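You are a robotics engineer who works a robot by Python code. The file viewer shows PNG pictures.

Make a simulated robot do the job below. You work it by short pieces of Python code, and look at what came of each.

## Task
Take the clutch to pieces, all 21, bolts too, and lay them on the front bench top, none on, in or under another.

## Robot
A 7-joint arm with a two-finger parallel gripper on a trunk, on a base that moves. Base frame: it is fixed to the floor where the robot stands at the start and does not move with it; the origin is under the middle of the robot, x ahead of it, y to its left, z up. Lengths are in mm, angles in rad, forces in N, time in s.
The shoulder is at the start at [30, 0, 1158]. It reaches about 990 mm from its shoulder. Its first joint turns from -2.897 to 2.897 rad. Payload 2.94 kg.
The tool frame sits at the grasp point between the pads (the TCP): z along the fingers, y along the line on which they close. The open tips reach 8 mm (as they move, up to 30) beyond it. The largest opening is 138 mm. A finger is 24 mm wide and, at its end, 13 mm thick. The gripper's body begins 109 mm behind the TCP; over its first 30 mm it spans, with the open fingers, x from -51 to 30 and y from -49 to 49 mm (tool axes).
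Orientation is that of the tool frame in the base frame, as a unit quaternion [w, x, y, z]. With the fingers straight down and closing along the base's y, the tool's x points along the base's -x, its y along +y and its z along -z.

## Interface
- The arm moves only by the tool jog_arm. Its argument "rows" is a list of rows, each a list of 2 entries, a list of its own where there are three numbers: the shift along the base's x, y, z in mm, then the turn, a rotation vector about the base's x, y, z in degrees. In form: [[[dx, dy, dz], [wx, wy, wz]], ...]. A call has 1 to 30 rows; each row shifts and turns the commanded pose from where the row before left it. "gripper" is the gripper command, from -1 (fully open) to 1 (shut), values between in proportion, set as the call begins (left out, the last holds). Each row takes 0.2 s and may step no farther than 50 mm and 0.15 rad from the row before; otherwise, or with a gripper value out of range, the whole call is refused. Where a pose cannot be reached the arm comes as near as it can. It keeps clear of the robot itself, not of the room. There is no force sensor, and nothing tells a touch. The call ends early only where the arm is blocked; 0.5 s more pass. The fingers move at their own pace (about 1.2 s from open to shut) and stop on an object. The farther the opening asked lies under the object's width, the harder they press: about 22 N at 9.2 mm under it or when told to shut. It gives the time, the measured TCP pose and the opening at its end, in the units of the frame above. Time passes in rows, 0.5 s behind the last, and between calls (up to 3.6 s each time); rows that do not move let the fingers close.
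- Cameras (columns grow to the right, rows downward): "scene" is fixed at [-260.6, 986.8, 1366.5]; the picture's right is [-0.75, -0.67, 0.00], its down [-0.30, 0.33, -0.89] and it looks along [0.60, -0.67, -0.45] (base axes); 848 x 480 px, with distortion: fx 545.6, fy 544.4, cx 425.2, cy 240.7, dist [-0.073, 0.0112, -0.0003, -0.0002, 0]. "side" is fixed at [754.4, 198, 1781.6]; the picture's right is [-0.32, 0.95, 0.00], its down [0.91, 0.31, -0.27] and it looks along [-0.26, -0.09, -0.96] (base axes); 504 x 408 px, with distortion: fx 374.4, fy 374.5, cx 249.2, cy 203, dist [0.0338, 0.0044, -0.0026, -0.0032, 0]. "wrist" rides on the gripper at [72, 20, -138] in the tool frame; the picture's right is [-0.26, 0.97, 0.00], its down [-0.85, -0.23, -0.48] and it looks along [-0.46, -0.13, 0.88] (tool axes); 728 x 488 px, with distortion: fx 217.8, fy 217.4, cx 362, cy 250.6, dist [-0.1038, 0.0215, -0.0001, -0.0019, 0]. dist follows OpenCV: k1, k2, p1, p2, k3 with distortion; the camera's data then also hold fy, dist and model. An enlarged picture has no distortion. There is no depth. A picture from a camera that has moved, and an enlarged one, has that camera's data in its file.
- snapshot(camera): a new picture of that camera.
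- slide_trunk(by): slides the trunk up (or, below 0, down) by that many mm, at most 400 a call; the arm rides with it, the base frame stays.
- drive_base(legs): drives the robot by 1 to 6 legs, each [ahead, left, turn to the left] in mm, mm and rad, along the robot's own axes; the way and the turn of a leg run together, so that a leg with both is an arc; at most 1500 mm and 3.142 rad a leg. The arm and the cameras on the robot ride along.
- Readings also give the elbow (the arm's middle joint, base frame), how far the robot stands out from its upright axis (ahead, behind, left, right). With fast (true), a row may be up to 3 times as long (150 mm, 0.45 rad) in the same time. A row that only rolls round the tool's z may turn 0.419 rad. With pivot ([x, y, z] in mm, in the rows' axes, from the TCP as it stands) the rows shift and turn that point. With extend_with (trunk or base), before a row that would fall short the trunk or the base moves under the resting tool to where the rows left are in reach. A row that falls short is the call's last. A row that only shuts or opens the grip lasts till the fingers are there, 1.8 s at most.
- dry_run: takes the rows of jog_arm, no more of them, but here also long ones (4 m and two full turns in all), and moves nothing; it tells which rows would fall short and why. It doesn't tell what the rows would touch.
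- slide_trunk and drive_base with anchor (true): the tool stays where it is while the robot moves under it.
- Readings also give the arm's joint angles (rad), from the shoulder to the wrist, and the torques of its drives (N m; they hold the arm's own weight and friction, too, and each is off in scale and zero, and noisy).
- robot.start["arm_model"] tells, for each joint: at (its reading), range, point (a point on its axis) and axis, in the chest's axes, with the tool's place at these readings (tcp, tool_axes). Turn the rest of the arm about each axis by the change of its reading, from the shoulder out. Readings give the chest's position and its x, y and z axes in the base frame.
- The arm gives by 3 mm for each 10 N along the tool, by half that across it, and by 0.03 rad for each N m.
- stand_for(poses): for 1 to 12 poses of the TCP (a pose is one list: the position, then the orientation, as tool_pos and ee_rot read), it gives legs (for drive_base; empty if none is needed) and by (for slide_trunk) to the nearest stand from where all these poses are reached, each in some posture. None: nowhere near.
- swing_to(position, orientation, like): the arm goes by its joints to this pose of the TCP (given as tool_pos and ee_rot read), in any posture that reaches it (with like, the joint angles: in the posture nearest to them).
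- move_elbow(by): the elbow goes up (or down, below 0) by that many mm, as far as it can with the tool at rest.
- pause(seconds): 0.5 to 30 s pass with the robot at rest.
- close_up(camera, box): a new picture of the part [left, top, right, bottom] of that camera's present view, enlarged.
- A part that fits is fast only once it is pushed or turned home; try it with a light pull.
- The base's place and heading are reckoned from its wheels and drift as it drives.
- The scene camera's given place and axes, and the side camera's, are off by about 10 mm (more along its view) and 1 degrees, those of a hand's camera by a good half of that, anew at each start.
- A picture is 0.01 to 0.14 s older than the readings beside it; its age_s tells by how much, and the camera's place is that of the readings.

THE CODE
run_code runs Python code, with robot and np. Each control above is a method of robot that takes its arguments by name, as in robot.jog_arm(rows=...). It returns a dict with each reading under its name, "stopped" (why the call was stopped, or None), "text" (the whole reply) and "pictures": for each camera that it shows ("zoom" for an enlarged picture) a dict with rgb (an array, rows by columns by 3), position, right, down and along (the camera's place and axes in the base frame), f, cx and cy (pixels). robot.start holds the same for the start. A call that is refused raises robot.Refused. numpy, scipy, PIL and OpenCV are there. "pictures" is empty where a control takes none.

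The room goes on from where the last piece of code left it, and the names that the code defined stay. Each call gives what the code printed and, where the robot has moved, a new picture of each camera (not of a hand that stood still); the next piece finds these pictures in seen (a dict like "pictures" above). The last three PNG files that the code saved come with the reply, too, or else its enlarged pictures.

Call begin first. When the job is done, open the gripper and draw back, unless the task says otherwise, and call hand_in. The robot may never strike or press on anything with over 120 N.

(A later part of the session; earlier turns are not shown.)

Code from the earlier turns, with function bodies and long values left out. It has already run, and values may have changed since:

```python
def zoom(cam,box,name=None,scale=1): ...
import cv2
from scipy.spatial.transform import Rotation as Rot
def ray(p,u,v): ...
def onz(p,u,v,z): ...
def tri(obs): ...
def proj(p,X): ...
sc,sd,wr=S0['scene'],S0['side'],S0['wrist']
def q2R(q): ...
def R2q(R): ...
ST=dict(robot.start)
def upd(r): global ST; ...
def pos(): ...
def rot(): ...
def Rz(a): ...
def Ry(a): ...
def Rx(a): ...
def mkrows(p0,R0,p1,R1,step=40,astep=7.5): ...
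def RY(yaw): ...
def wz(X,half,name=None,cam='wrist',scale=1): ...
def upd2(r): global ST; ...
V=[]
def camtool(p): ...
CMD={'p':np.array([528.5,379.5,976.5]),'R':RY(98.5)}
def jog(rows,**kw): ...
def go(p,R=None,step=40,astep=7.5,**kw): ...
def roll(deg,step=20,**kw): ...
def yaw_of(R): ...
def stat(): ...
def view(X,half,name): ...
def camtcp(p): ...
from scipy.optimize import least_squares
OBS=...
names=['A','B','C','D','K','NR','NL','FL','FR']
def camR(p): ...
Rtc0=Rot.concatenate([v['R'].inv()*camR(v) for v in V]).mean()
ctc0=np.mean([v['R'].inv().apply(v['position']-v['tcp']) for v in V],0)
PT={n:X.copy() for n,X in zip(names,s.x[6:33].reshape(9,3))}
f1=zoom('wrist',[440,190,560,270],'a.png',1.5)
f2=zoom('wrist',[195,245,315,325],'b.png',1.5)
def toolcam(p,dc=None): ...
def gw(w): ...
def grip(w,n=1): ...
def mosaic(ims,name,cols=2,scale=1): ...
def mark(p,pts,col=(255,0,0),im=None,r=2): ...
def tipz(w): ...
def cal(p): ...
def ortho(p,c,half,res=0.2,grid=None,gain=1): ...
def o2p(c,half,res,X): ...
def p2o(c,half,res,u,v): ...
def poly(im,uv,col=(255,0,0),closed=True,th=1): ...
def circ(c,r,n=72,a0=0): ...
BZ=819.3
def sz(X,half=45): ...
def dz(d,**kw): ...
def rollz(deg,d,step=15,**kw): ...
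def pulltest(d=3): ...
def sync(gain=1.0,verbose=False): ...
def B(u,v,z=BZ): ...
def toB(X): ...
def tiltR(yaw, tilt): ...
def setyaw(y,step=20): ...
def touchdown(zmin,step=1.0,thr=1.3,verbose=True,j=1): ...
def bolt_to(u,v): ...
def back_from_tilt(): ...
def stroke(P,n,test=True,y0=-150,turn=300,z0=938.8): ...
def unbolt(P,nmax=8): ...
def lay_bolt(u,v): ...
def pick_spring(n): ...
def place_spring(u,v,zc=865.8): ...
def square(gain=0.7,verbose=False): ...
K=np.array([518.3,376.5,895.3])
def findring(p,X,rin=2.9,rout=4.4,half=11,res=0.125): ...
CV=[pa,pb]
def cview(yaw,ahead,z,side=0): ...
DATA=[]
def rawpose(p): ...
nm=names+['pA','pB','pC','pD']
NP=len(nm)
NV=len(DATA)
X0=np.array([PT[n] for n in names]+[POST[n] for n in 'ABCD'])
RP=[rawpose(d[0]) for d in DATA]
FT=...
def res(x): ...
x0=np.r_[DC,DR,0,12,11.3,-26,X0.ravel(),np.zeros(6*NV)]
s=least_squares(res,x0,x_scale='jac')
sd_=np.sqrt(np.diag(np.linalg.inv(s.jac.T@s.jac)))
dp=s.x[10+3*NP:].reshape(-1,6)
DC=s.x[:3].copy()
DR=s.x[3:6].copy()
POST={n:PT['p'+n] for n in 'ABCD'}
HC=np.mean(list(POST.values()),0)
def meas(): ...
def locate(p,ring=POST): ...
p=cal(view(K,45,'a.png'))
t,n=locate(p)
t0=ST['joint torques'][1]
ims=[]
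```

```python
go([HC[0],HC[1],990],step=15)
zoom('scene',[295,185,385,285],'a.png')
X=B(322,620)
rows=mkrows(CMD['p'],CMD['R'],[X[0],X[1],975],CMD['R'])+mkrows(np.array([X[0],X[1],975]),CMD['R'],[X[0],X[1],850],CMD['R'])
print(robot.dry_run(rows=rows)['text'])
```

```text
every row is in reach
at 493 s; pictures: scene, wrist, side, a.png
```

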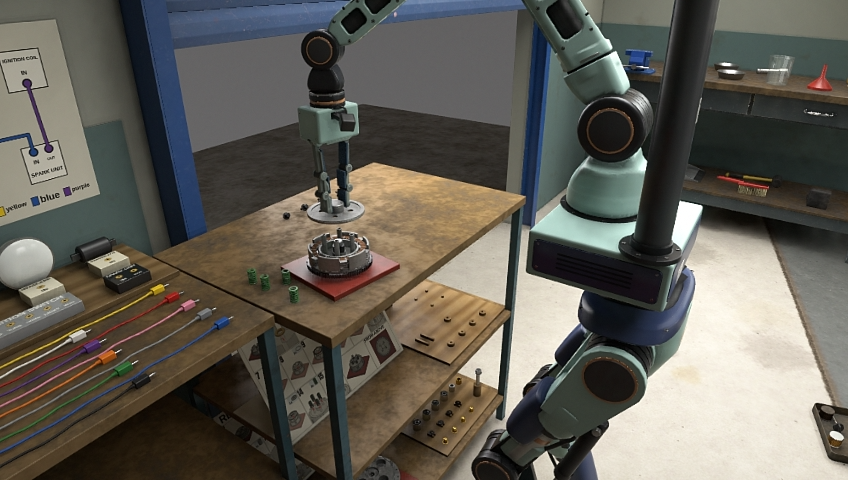

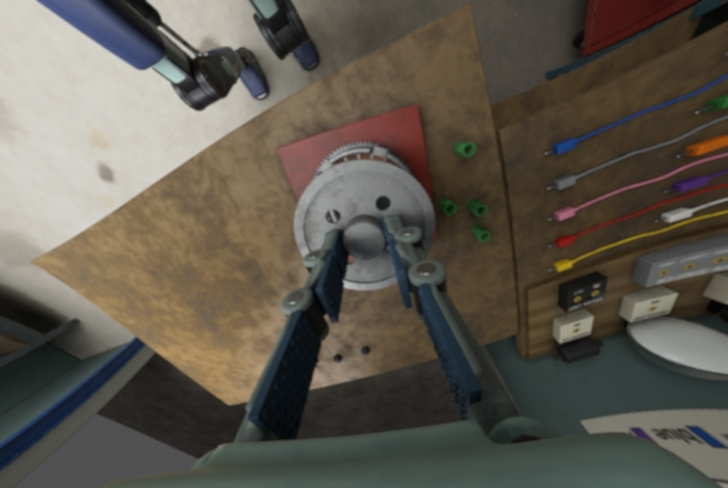

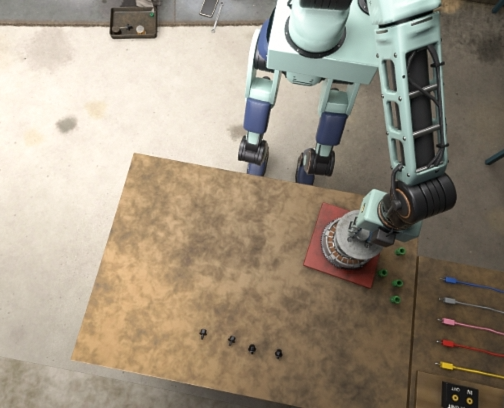

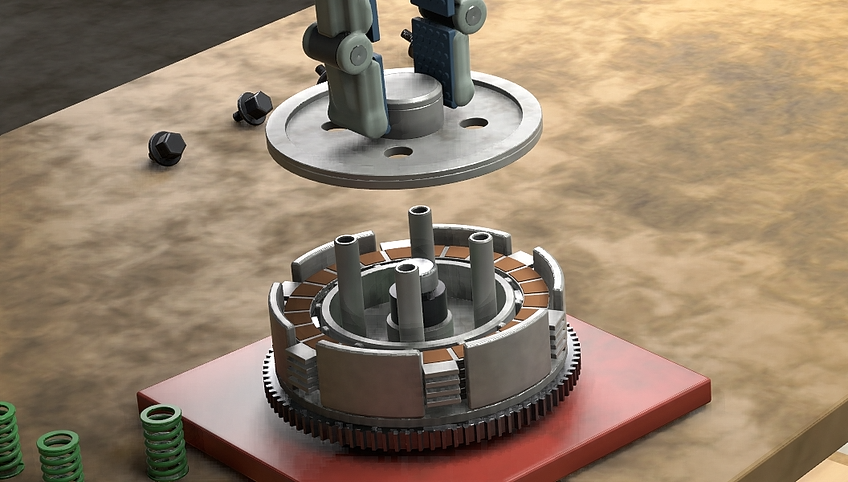

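```python
go([X[0],X[1],975],step=30);go([X[0],X[1],880],step=20);sync();square();go([X[0],X[1],866],step=6)
print(touchdown(850,step=1.5,thr=1.6));stat()
p=wz(X+[0,0,10],70,'a.png',cam='scene')
```

```text
z 864.5 meas 864.9 tq -31.16
  z 863.0 meas 864.0 tq -30.93
  z 861.5 meas 862.4 tq -30.88
  z 860.0 meas 861.8 tq -30.94
  z 858.5 meas 860.3 tq -30.84
  z 857.0 meas 859.7 tq -31.01
  z 855.5 meas 858.9 tq -28.23
True
t 501.6 cmd [691.97 428.39 855.5 ] yaw -0.0 err [-1.57 -0.99  3.4 ] [0.34 0.11 0.  ] w 31.9 q [-0.19, 1.215, 0.276, 0.838, -0.284, 1.121, 0.567] tq [-0.16, -28.23, 1.21, -7.37, -0.05, -0.04, 0.01]
at 502 s; pictures: scene, wrist, side, a.png
```

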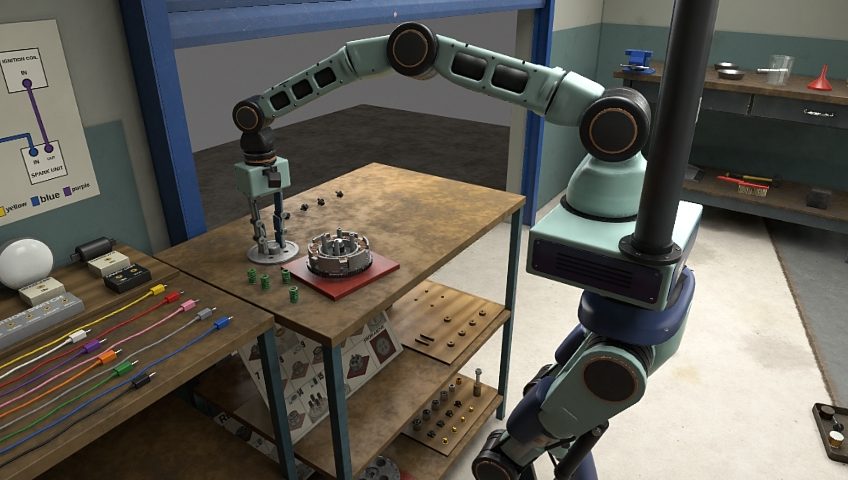

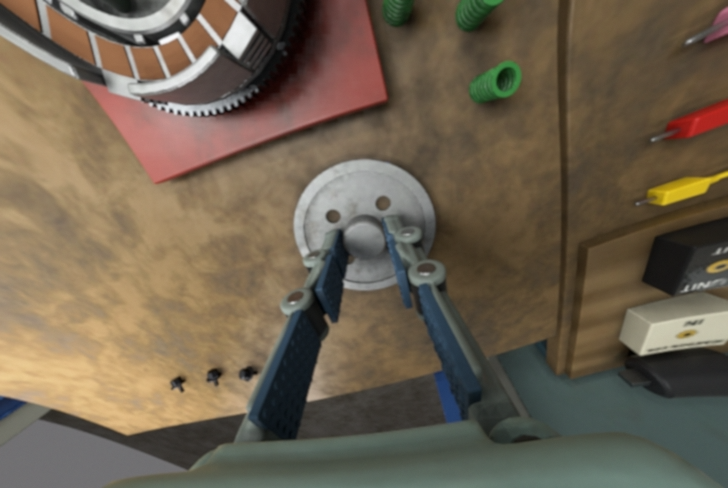

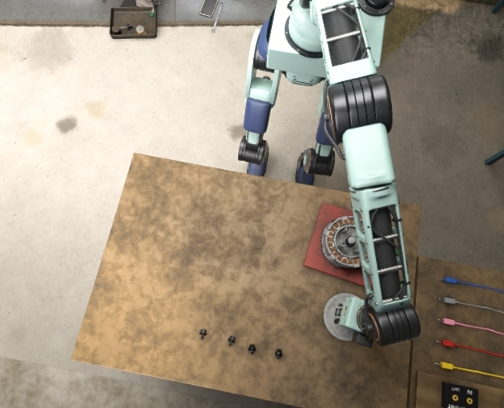

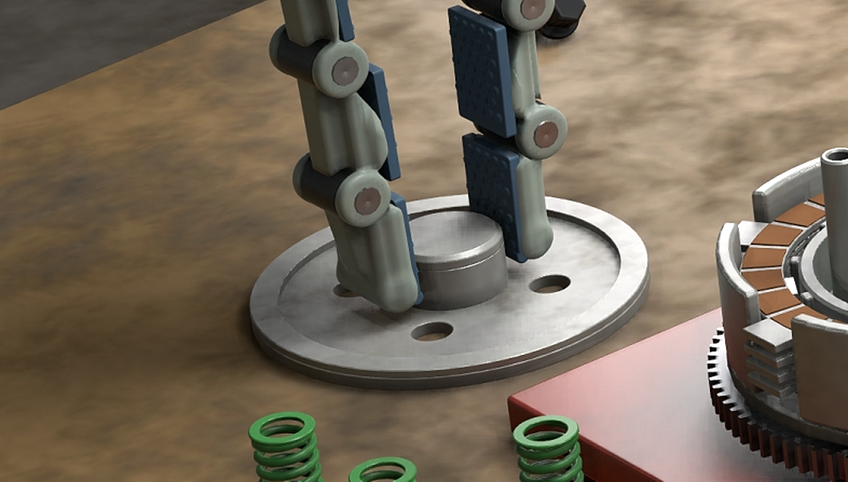

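```python
dz(1.5);grip(46);dz(40,step=12);go([X[0],X[1],975]);go([HC[0]+35,HC[1]-15,960],gripper=gw(138));sync();square()
pa=cal(view([HC[0],HC[1],875],72,'a.png'))
go([HC[0]-45,HC[1],945]);sync()
pb=cal(view([HC[0],HC[1],875],60,'b.png'))
zoom('scene',[305,220,375,280],'c.png',1.5);
```

```text
at 507 s; pictures: scene, wrist, side, a.png, b.png, c.png
```

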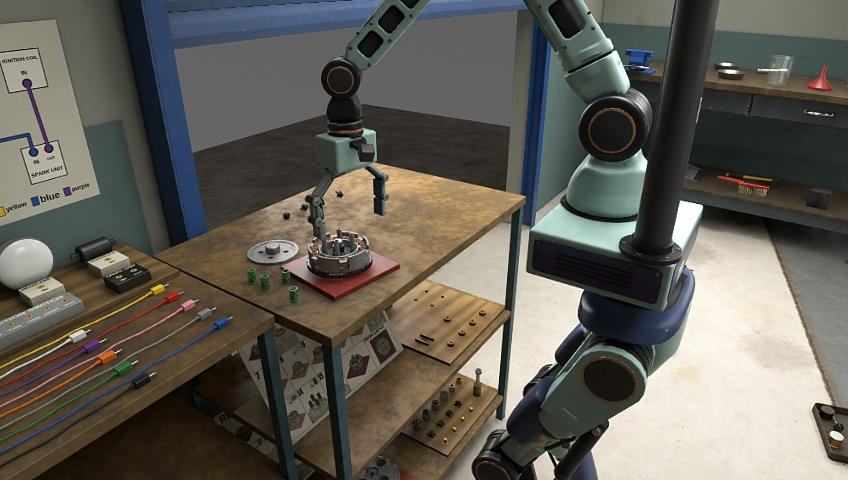

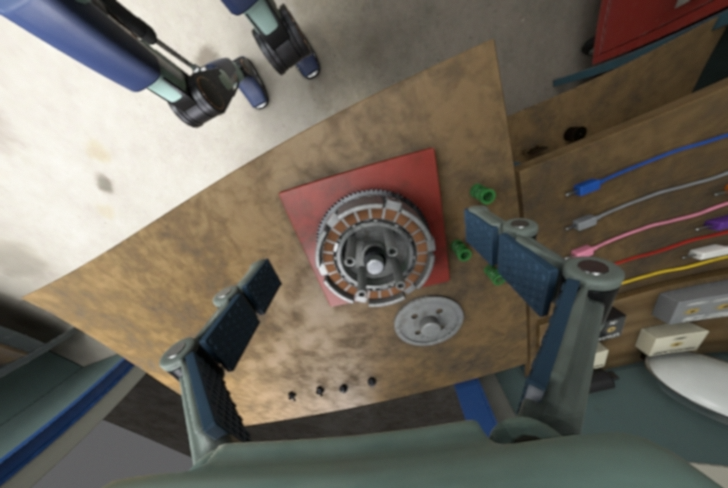

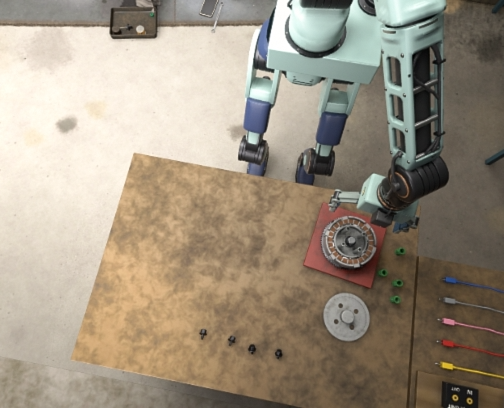

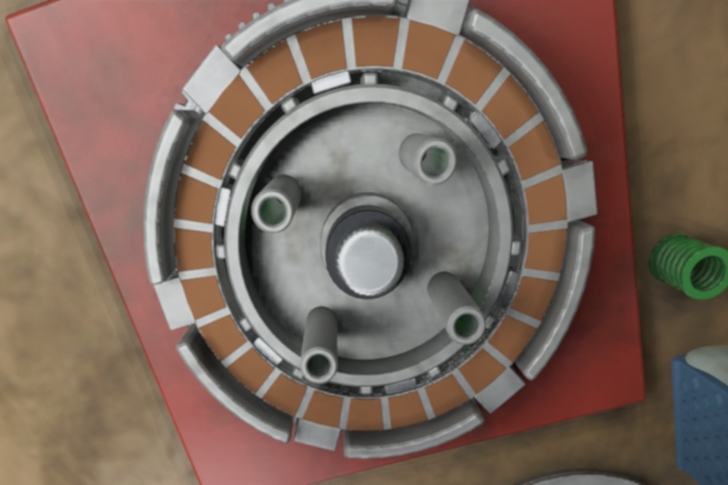

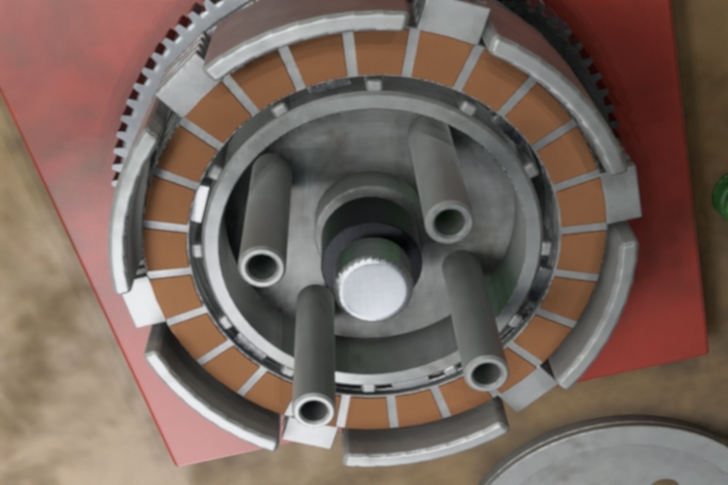

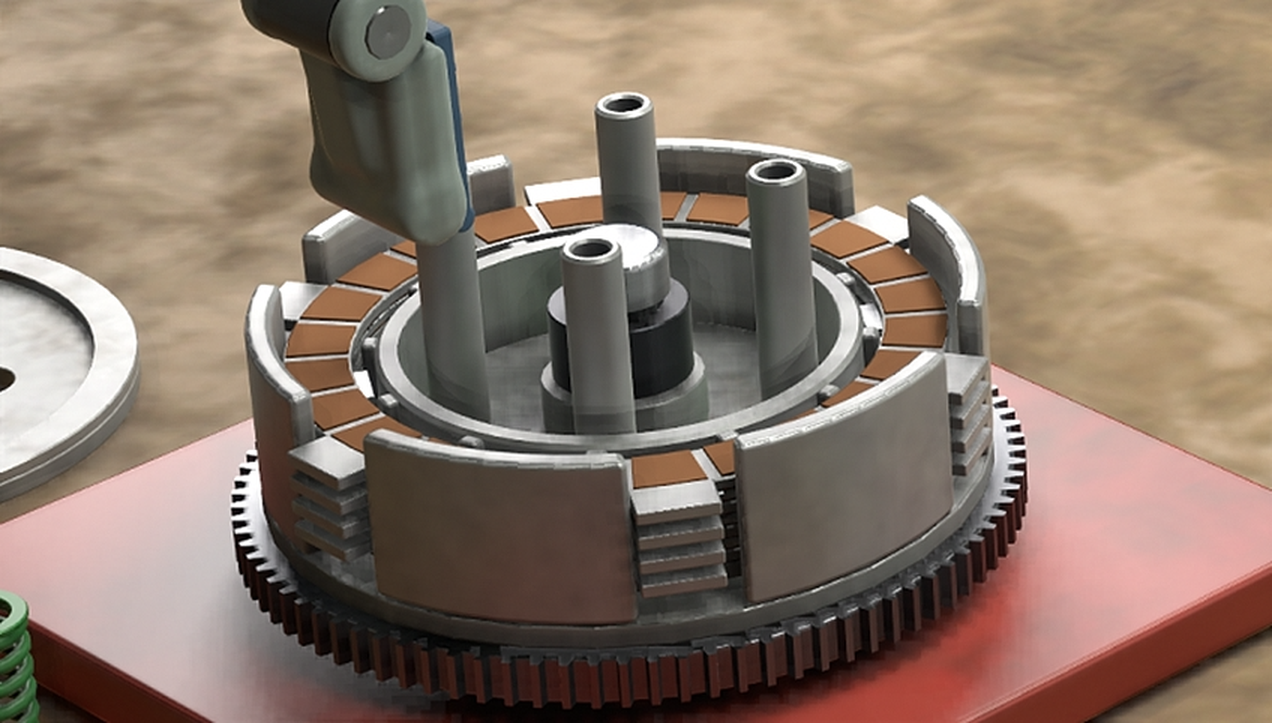

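```python
def refine(p,ring=POST,verbose=False):
    o=[(n,*findring(p,ring[n])) for n in ring];o=[x for x in o if x[2]>0.8]
    uv=np.array([proj(p,x[1])[0] for x in o]);X=np.array([ring[x[0]] for x in o])
    def f(d):
        q=dict(p);q['position']=p['position']+d
        return np.r_[((proj(q,X)-uv)/0.5).ravel(),d/0.8]
    d=least_squares(f,np.zeros(3)).x
    if verbose:print('refine',len(o),d)
    q=dict(p);q['position']=p['position']+d;q['t']=p['t']+d;return q
pa=refine(pa,verbose=True);pb=refine(pb,verbose=True)
print('pusher',tri([(pa,371,261),(pb,371,290)]))
def edgescore(p,c,r,n=120,arc=None):
    g=p.get('gray')
    if g is None: g=p['gray']=cv2.GaussianBlur(p['rgb'].astype(np.float32),(0,0),1.0)
    def samp(rr):
        uv=proj(p,circ(c,rr,n)).astype(np.float32);return cv2.remap(g,uv[None,:,0],uv[None,:,1],cv2.INTER_LINEAR)[0]
    return np.linalg.norm(samp(r+0.35)-samp(r-0.35),axis=1)
ims=[]
for z in (885,876):
  for p in(pa,pb):
    c=np.r_[HC[:2],z];im=ortho(p,c,25,0.1,gain=1.5)
    for r in(8,11):poly(im,o2p(c,25,0.1,circ(c,r)))
    ims.append(im)
mosaic(ims,'a.png',2)
ims=[]
for p in(pa,pb):
    c=np.r_[HC[:2],872];im=ortho(p,c,75,0.2)
    for r in(40,55,62):poly(im,o2p(c,75,0.2,circ(c,r)))
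    ims.append(im)
mosaic(ims,'b.png',2)
```

```text
refine 3 [ 0.3   1.36 -0.64]
refine 4 [1.54 1.34 0.51]
pusher (array([518.13, 376.92, 892.05]), [0.48, 0.48])
at 507 s; pictures: a.png, b.png
```

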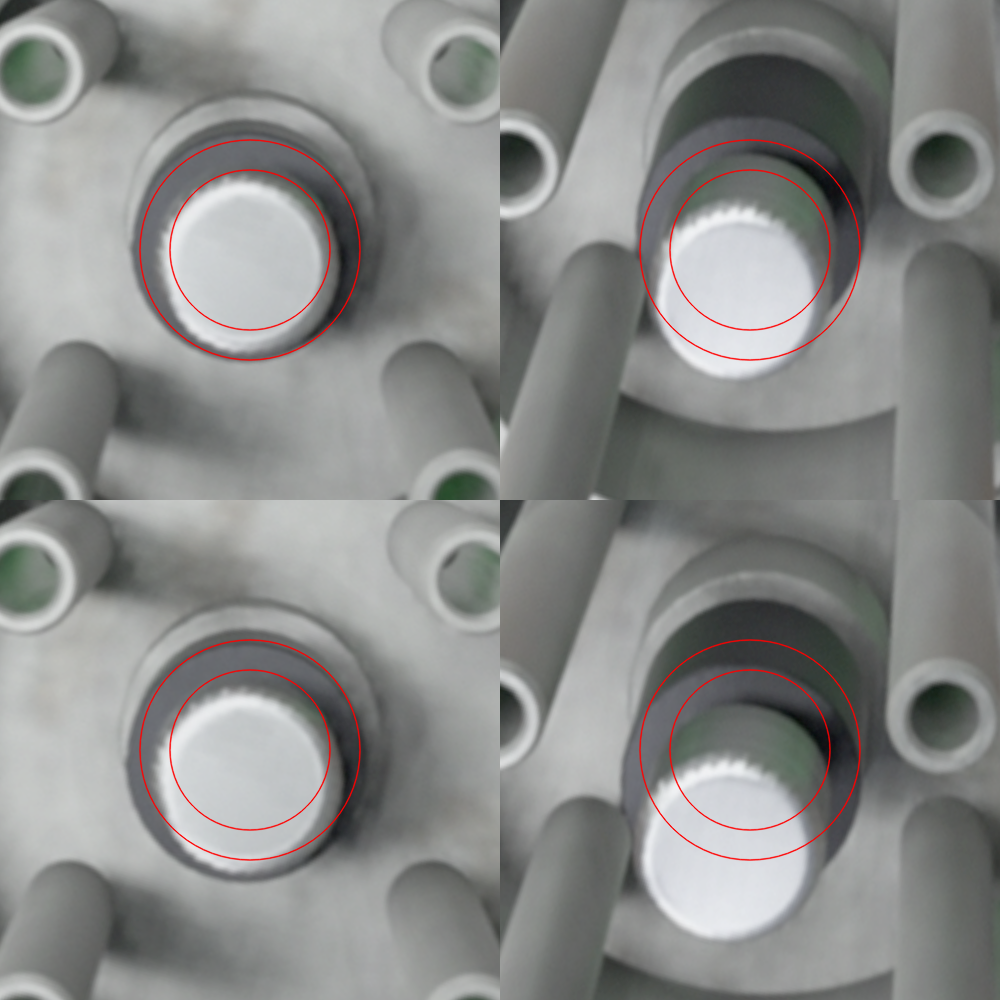

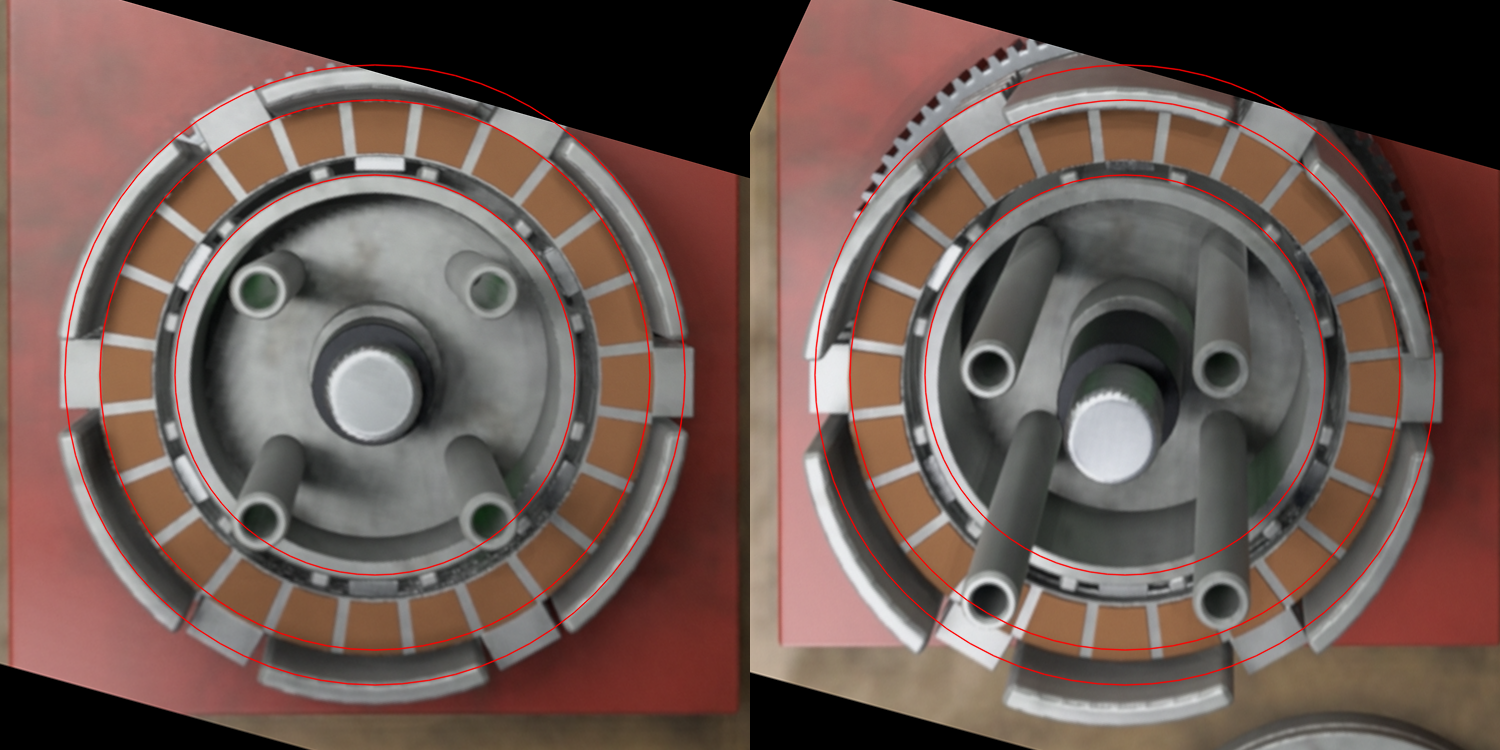

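```python
def vsync(gain=0.7):
    """resync from the posts in the hand picture"""
    m=meas();p=refine(cal(view([HC[0],HC[1],900],45,None)))
    e=np.r_[gain*p['t'][:2]+(1-gain)*m[:2],0.5*(p['t'][2]+m[2])]-CMD['p'];CMD['p']=CMD['p']+e;return e
go([HC[0],HC[1],950],gripper=gw(60));square();go([HC[0],HC[1],940],step=8);print(vsync())
grip(27);go([HC[0],HC[1],937]);go([HC[0],HC[1],913.2],step=6);stat()
a=zoom('scene',[312,215,367,265])['rgb']
grip(8);stat();t0=ST['joint torques'][1]
dz(5,step=2.5);stat();assert t0-ST['joint torques'][1]<3.5
b=zoom('scene',[312,215,367,265])['rgb']
dz(25,step=6);stat();assert t0-ST['joint torques'][1]<3.5
dz(35,step=12)
mosaic([a,b],'a.png',1);zoom('scene',[305,190,375,260],'b.png');
```

```text
[ 1.8   0.7  -2.09]
t 511.9 cmd [518.16 377.22 913.2 ] yaw -0.0 err [-0.36  1.08  0.6 ] [0.   0.23 0.23] w 27.9 q [-0.113, 0.67, 0.328, 1.773, -0.297, 0.75, 0.744] tq [0.16, -22.23, 1.7, -5.92, 0.01, -0.01, 0.08]
t 512.4 cmd [518.16 377.22 913.2 ] yaw -0.0 err [-0.36  0.98  0.6 ] [0.   0.23 0.23] w 17.8 q [-0.113, 0.67, 0.328, 1.773, -0.297, 0.75, 0.744] tq [0.01, -21.62, 1.8, -6.24, 0.05, -0.06, 0.05]
t 513.1 cmd [518.16 377.22 918.2 ] yaw -0.0 err [-0.26  1.28 -0.4 ] [0.   0.23 0.23] w 17.8 q [-0.112, 0.66, 0.332, 1.773, -0.291, 0.761, 0.74] tq [0.38, -21.44, 1.72, -6.44, 0.05, 0.16, 0.01]
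t 514.5 cmd [518.16 377.22 943.2 ] yaw -0.0 err [-0.46 -0.82  2.6 ] [0.   0.23 0.23] w 17.8 q [-0.099, 0.613, 0.346, 1.768, -0.271, 0.81, 0.724] tq [0.29, -20.93, 1.72, -6.7, 0.04, 0.17, 0.0]
at 515 s; pictures: scene, wrist, side, a.png, b.png
```

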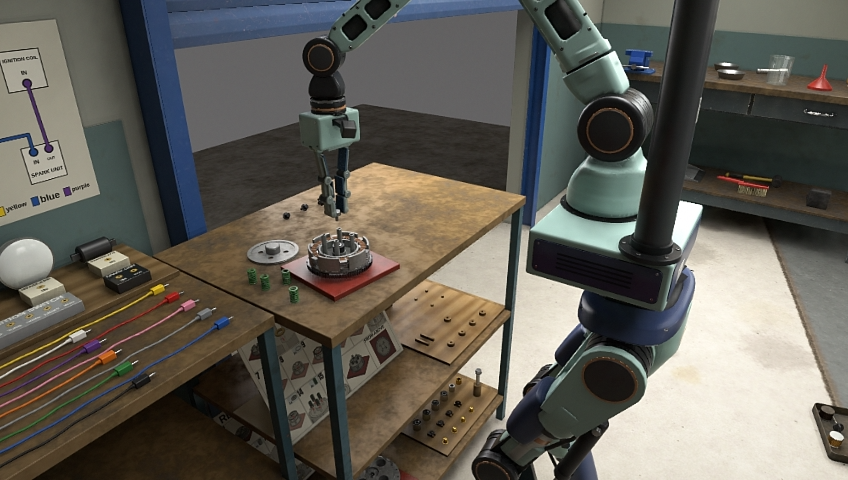

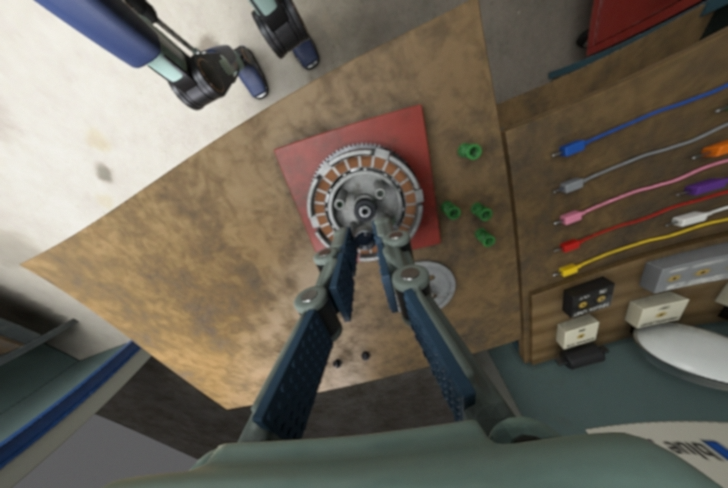

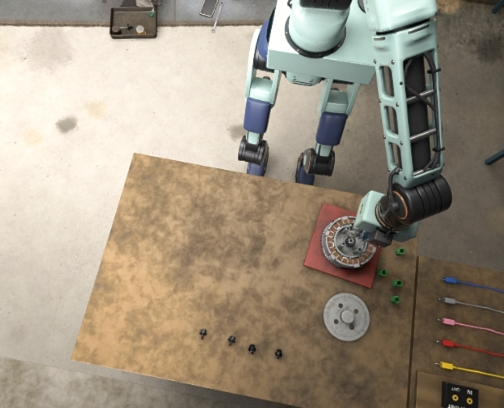

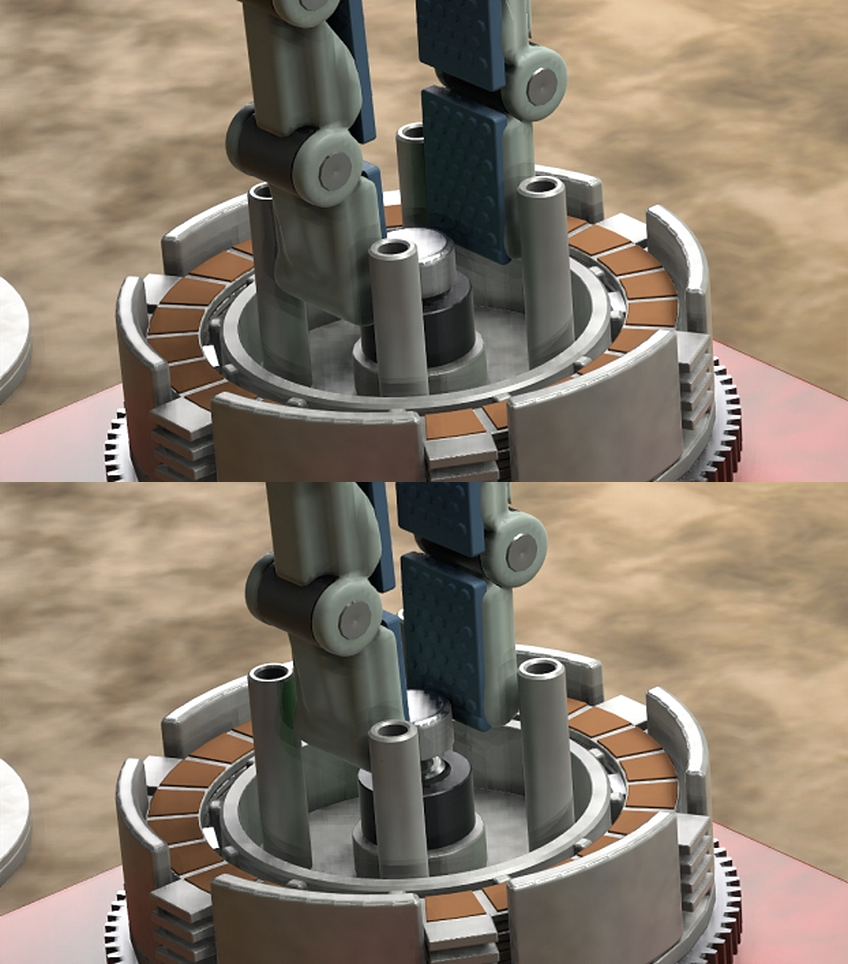

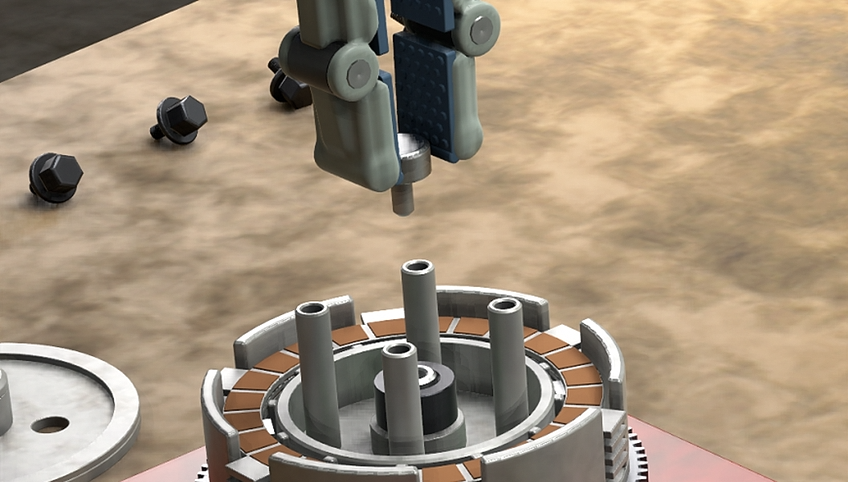

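```python
go([HC[0],HC[1],990]);setyaw(188.4)
Rp=tiltR(188.4,55)
tip=B(450,235,BZ+2.6);tcp=tip-Rp.apply([0,0,28.6+14.])
rows=mkrows(CMD['p'],CMD['R'],np.r_[tcp[:2],960],Rp,35,6)+mkrows(np.r_[tcp[:2],960],Rp,tcp,Rp)
print(robot.dry_run(rows=rows)['text'])
tip2=B(450,535,BZ+2.6);tcp2=tip2-Rp.apply([0,0,28.6+14.])
rows=mkrows(CMD['p'],CMD['R'],np.r_[tcp2[:2],960],Rp,35,6)+mkrows(np.r_[tcp2[:2],960],Rp,tcp2,Rp)
print(robot.dry_run(rows=rows)['text'])
print(tcp,tcp2,tcp2-Rp.apply([0,0,272]))
```

```text
every row is in reach
every row is in reach
[840.32  61.12 846.33] [796.5  357.9  846.33] [ 576.08  325.35 1002.35]
at 518 s; pictures: scene, wrist, side
```

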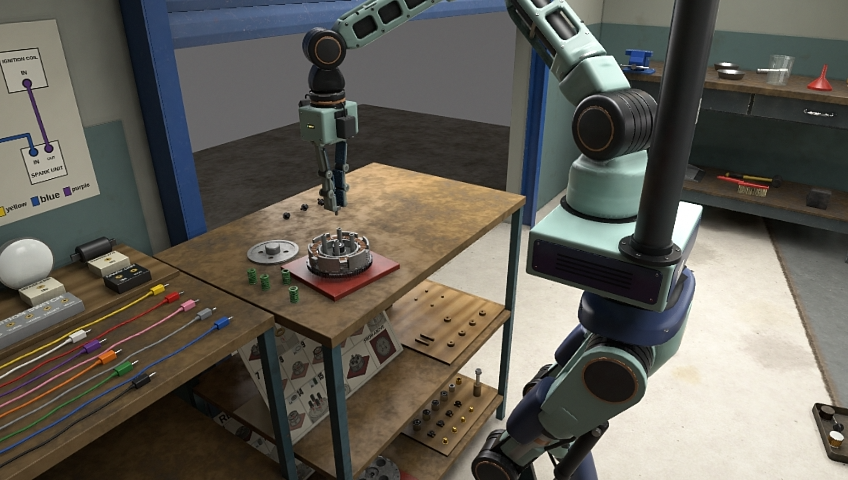

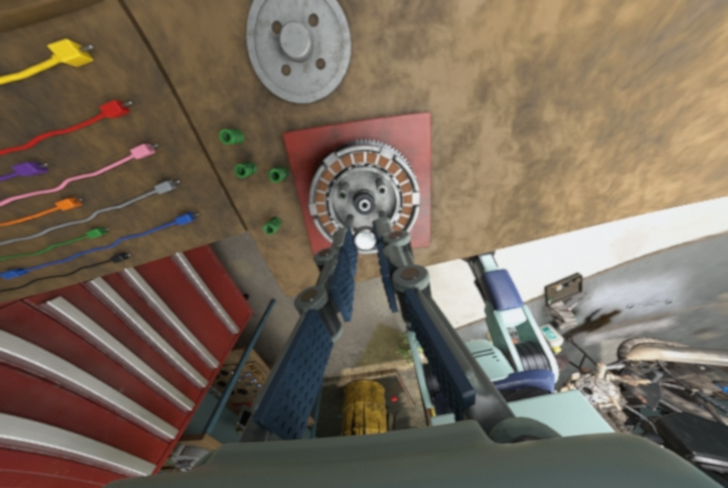

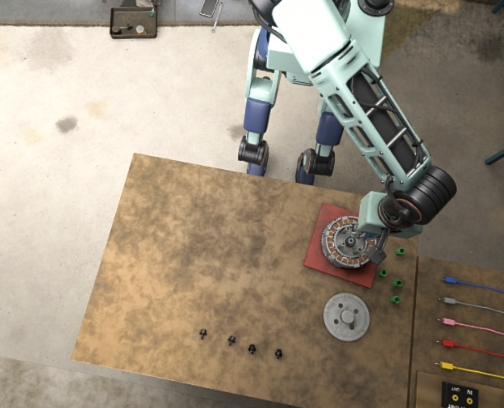

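```python
go(np.r_[tcp[:2],960],Rp,step=35,astep=6);go(tcp+[0,0,20],step=30);sync(verbose=True);square();go(tcp+[0,0,4],step=8)
print(touchdown(tcp[2]-3,thr=1.2));stat()
a=wz(tip,40,None,cam='scene')['rgb']
dz(0.7);grip(21.5);robot.pause(seconds=2)
b=view(tip,30,None)['rgb']
grip(27);dz(25,step=5)
c=view(tip,30,None)['rgb'];robot.pause(seconds=3);d=view(tip,30,None)['rgb']
mosaic([a[:,:728],b,c,d],'a.png',2,0.8)
```

```text
sync [-2.91  0.78  3.05]
  z 849.3 meas 847.4 tq -24.81
  z 848.3 meas 847.3 tq -24.06
  z 847.3 meas 847.2 tq -23.40
True
t 525.8 cmd [840.32  61.12 847.33] yaw -171.6 err [ 2.48  0.08 -0.13] [-0.23 -0.2   0.01] w 17.8 q [0.963, 1.454, 0.998, 1.487, -2.688, 0.372, -1.592] tq [0.53, -23.4, 7.65, -2.25, -0.41, 0.11, 0.09]
at 534 s; pictures: scene, wrist, side, a.png
```

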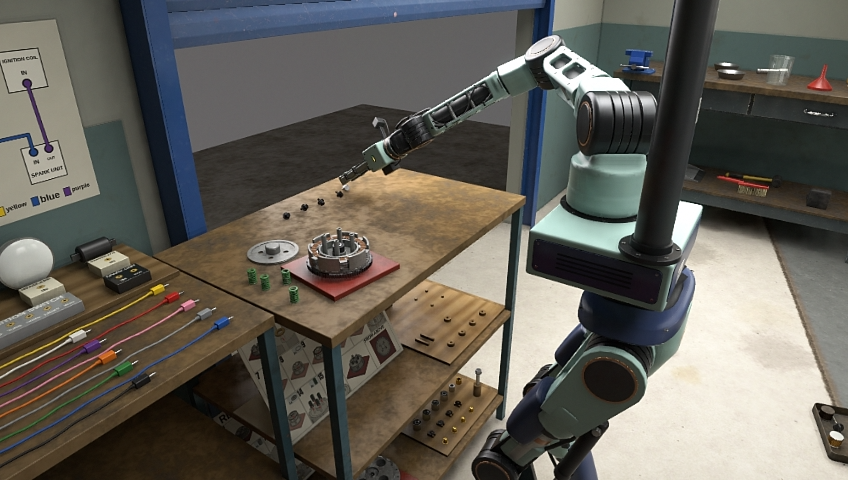

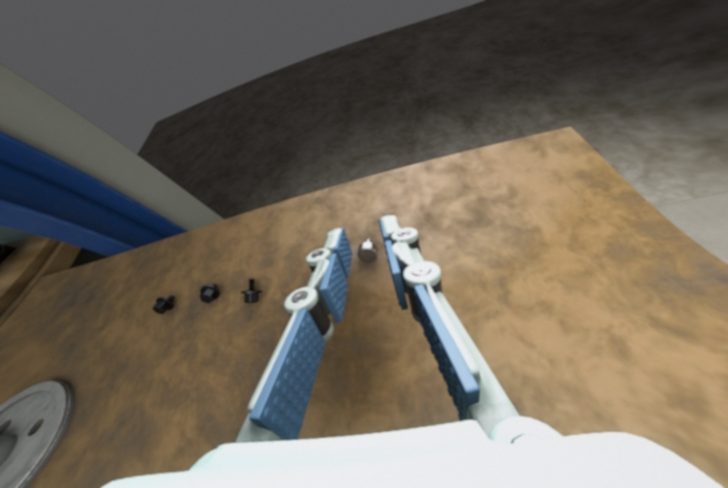

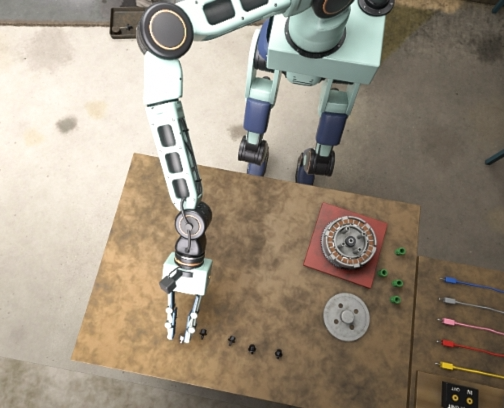

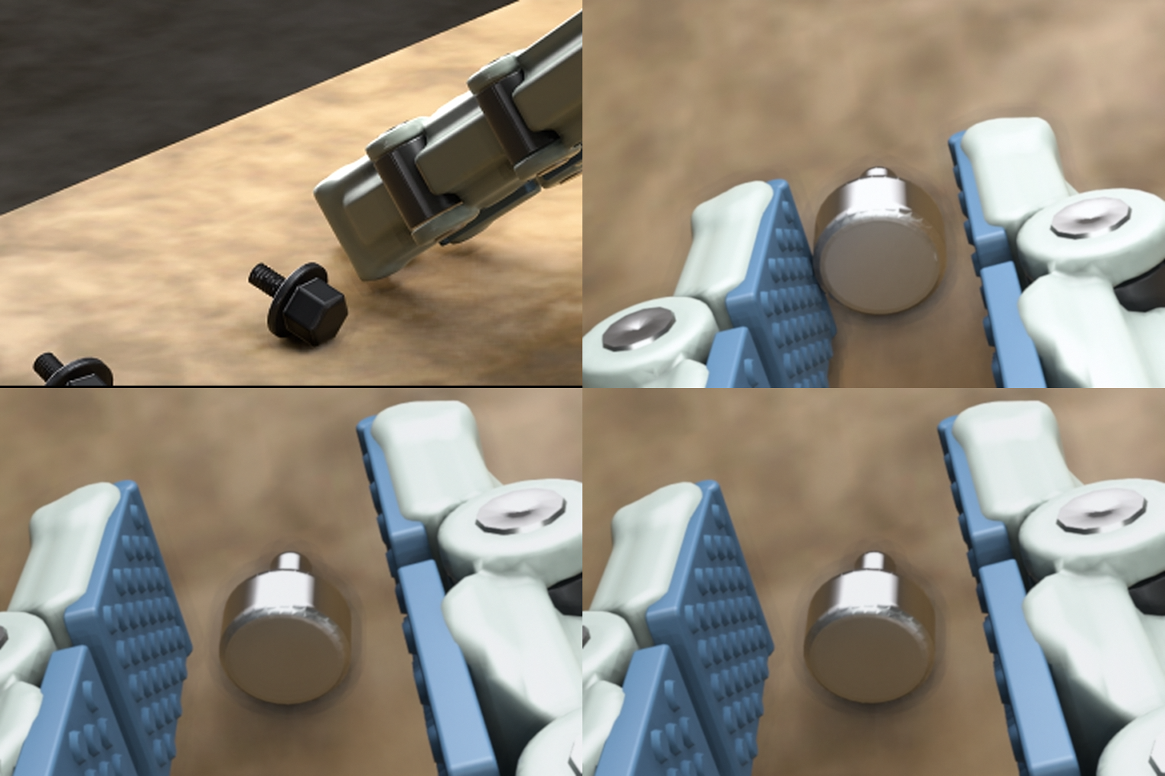

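```python
back_from_tilt();setyaw(0);grip(100)
ref_p=wz(tip,60,None,cam='side')
go([HC[0]+60,HC[1]-18,935]);sync();square()
pa=refine(cal(view([HC[0],HC[1],890],42,'a.png')),verbose=True)
go([HC[0]-50,HC[1],940]);sync()
pb=refine(cal(view([HC[0],HC[1],890],42,'b.png')),verbose=True)
now=wz(tip,60,None,cam='side')
mosaic([ref_p['rgb'],now['rgb']],'c.png',2)
```

```text
refine 3 [ 0.42  0.96 -0.51]
refine 4 [0.19 0.18 1.89]
at 543 s; pictures: scene, wrist, side, a.png, b.png, c.png
```

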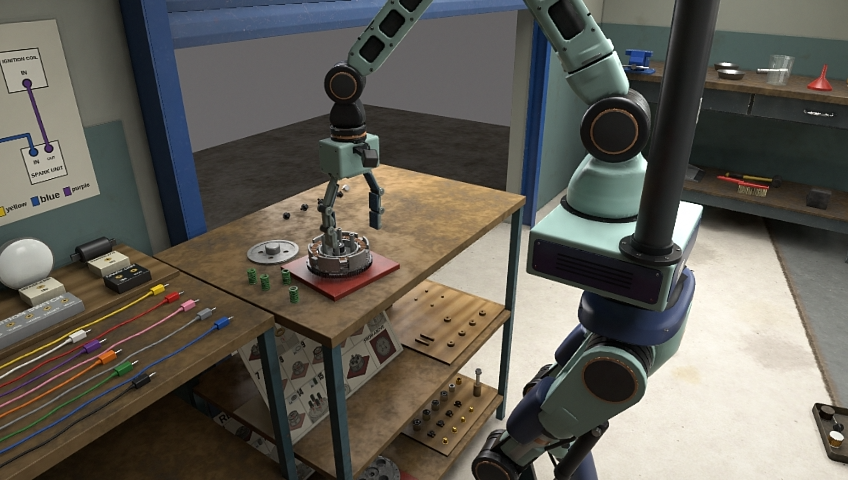

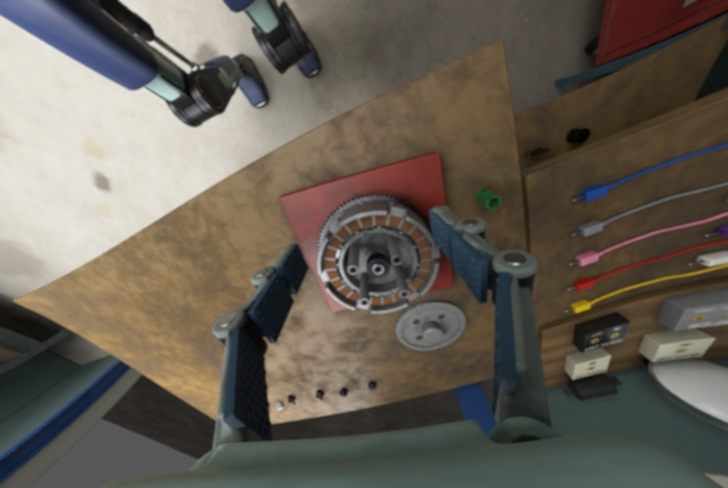

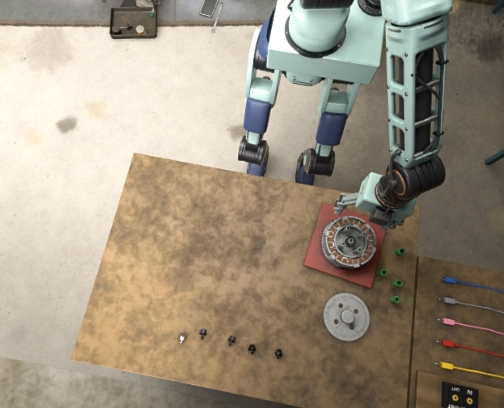

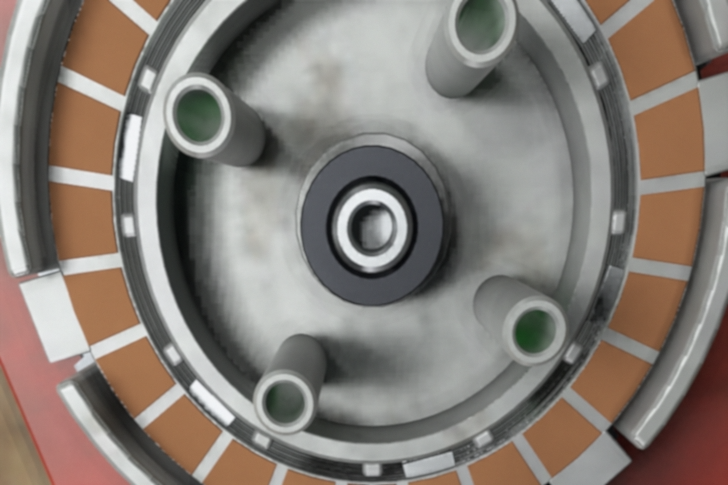

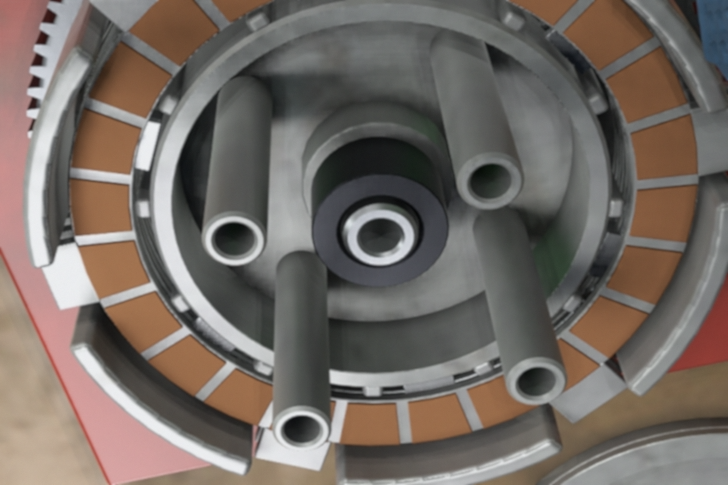

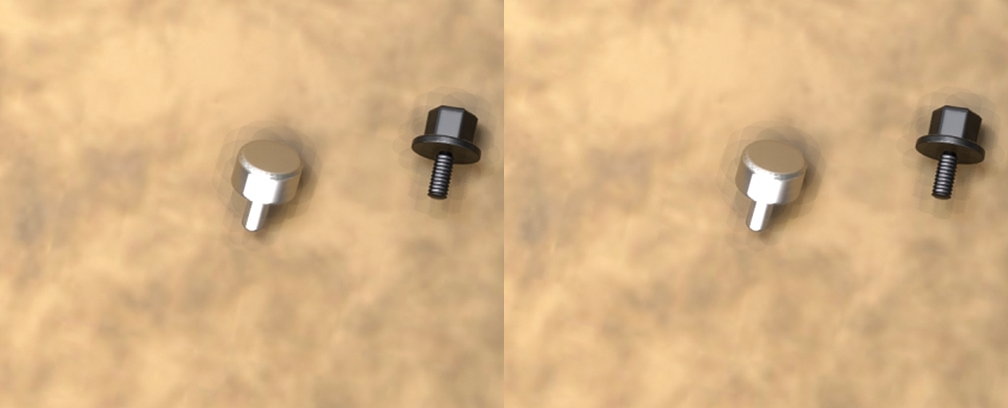

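```python
CL,r=tri([(pa,372,225),(pb,380,230)]);print(CL,r,tri([(pa,372,228),(pb,380,234)]))
go([HC[0],HC[1],945],gripper=gw(60));square();go([HC[0],HC[1],940],step=8);print(vsync())
grip(33);go([HC[0],HC[1],937]);
zt=CL[2]-8.5+29.0
go([HC[0],HC[1],zt+8],step=6);t0=ST['joint torques'][1];go([HC[0],HC[1],zt],step=3);stat()
a=zoom('scene',[312,215,367,265])['rgb']
assert ST['joint torques'][1]-t0<2.5
grip(12);stat();t0=ST['joint torques'][1]
dz(4,step=2);stat()
b=zoom('scene',[312,215,367,265])['rgb']
mosaic([a,b],'a.png',1)
```

```text
[518.18 377.04 881.12] [0.06, 0.06] (array([518.59, 376.92, 881.71]), [0.07, 0.07])
[0.44 1.32 1.13]
t 548.4 cmd [518.16 377.22 901.62] yaw -0.0 err [ 1.54 -1.02  0.18] [-0.11 -0.23  0.11] w 32.6 q [-0.192, 0.674, 0.225, 1.785, -0.22, 0.705, 0.688] tq [0.21, -22.0, 0.99, -5.73, -0.03, -0.08, 0.07]
t 549.2 cmd [518.16 377.22 901.62] yaw -0.0 err [ 1.44 -0.52  0.08] [ 0.   -0.23  0.11] w 24.0 q [-0.192, 0.674, 0.225, 1.785, -0.22, 0.703, 0.688] tq [0.97, -22.08, 0.44, -5.46, -0.2, 0.41, 0.01]
t 549.8 cmd [518.16 377.22 905.62] yaw -0.0 err [ 1.44 -0.52 -3.92] [ 0.   -0.23  0.11] w 24.0 q [-0.192, 0.67, 0.225, 1.789, -0.22, 0.703, 0.688] tq [0.83, -27.32, 0.84, -6.72, -0.06, 1.49, -0.01]
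at 550 s; pictures: scene, wrist, side, a.png
```

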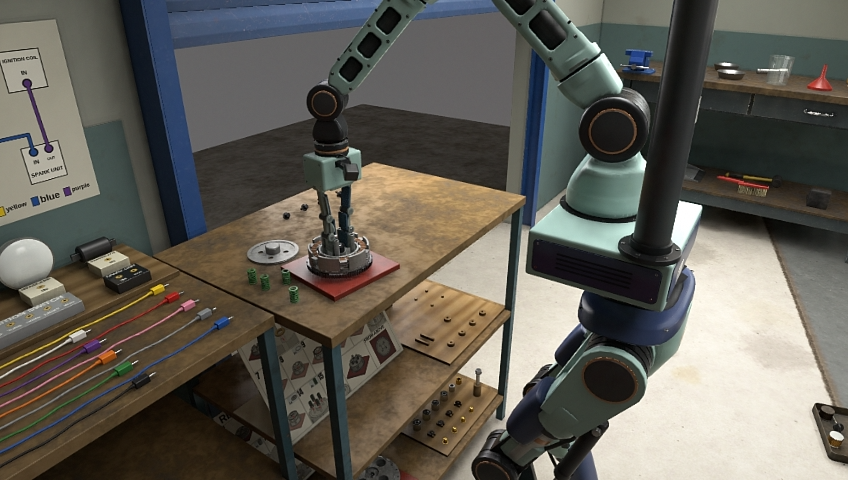

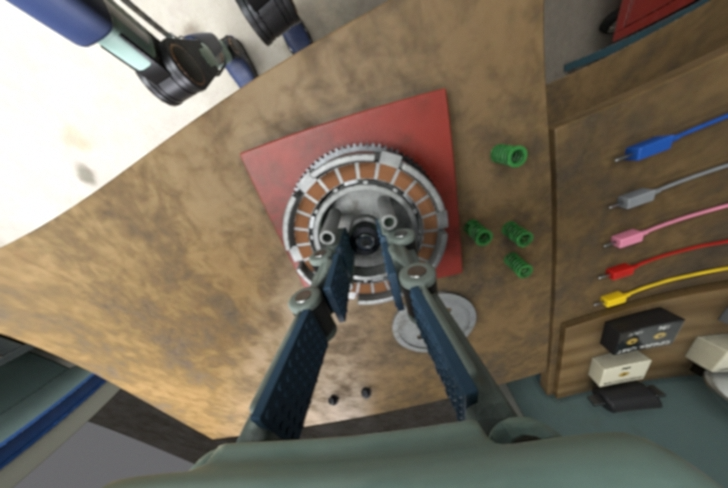

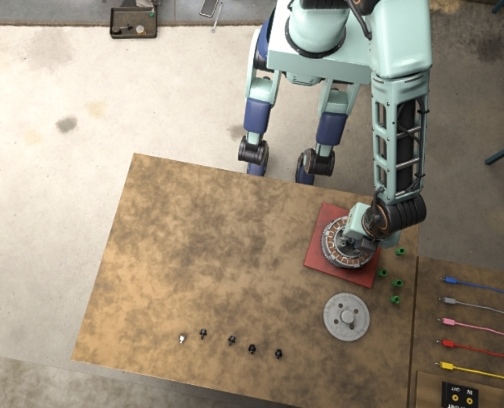

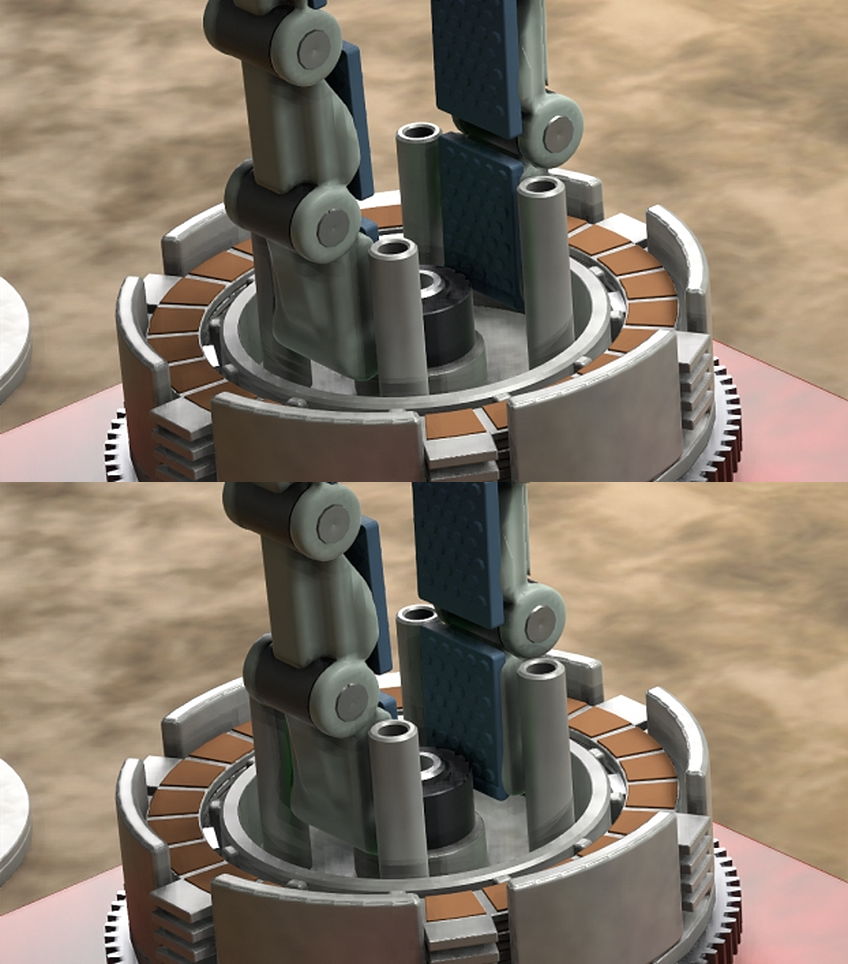

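```python
dz(-3);grip(33);sync(0.7);go([HC[0],HC[1],940],step=6);go([HC[0],HC[1],990]);grip(138)
for u,v in((510,311),(502,400)):
    o,d=ray(sc,u,v);L=B(15,15);t=((L[:2]-o[:2])@d[:2])/(d[:2]@d[:2]);print(o+d*t)
for u,v in((401,349),(290,447)):
    X=onz(sc,u,v,505);print(X,toB(X))
Rs=tiltR(-15,-40);print(Rs.as_matrix())
p1=B(-110,720,990);p2=B(-110,720,735)
rows=mkrows(CMD['p'],CMD['R'],B(0,680,1000),RY(-15))+mkrows(B(0,680,1000),RY(-15),p1,Rs)+mkrows(p1,Rs,p2,Rs)
print(len(rows),robot.dry_run(rows=rows)['text'])
print(toB(p2+Rs.apply(ctc0+DC)),(p2+Rs.apply(ctc0+DC))[2],toB(p2+Rs.apply([0,0,-272])))
```

```text
[ 470.7  -218.58  435.14]
[ 471.08 -218.35   76.03]
[525.23 199.81 505.  ] [123.65 418.24]
[468.63 582.27 505.  ] [123.53 804.86]
[[-0.74  0.26  0.62]
 [ 0.2   0.97 -0.17]
 [-0.64 -0.   -0.77]]
18 every row is in reach
[-223.9  788.7] 786.3306525981192 [-270.46  789.44]
at 555 s; pictures: scene, wrist, side
```

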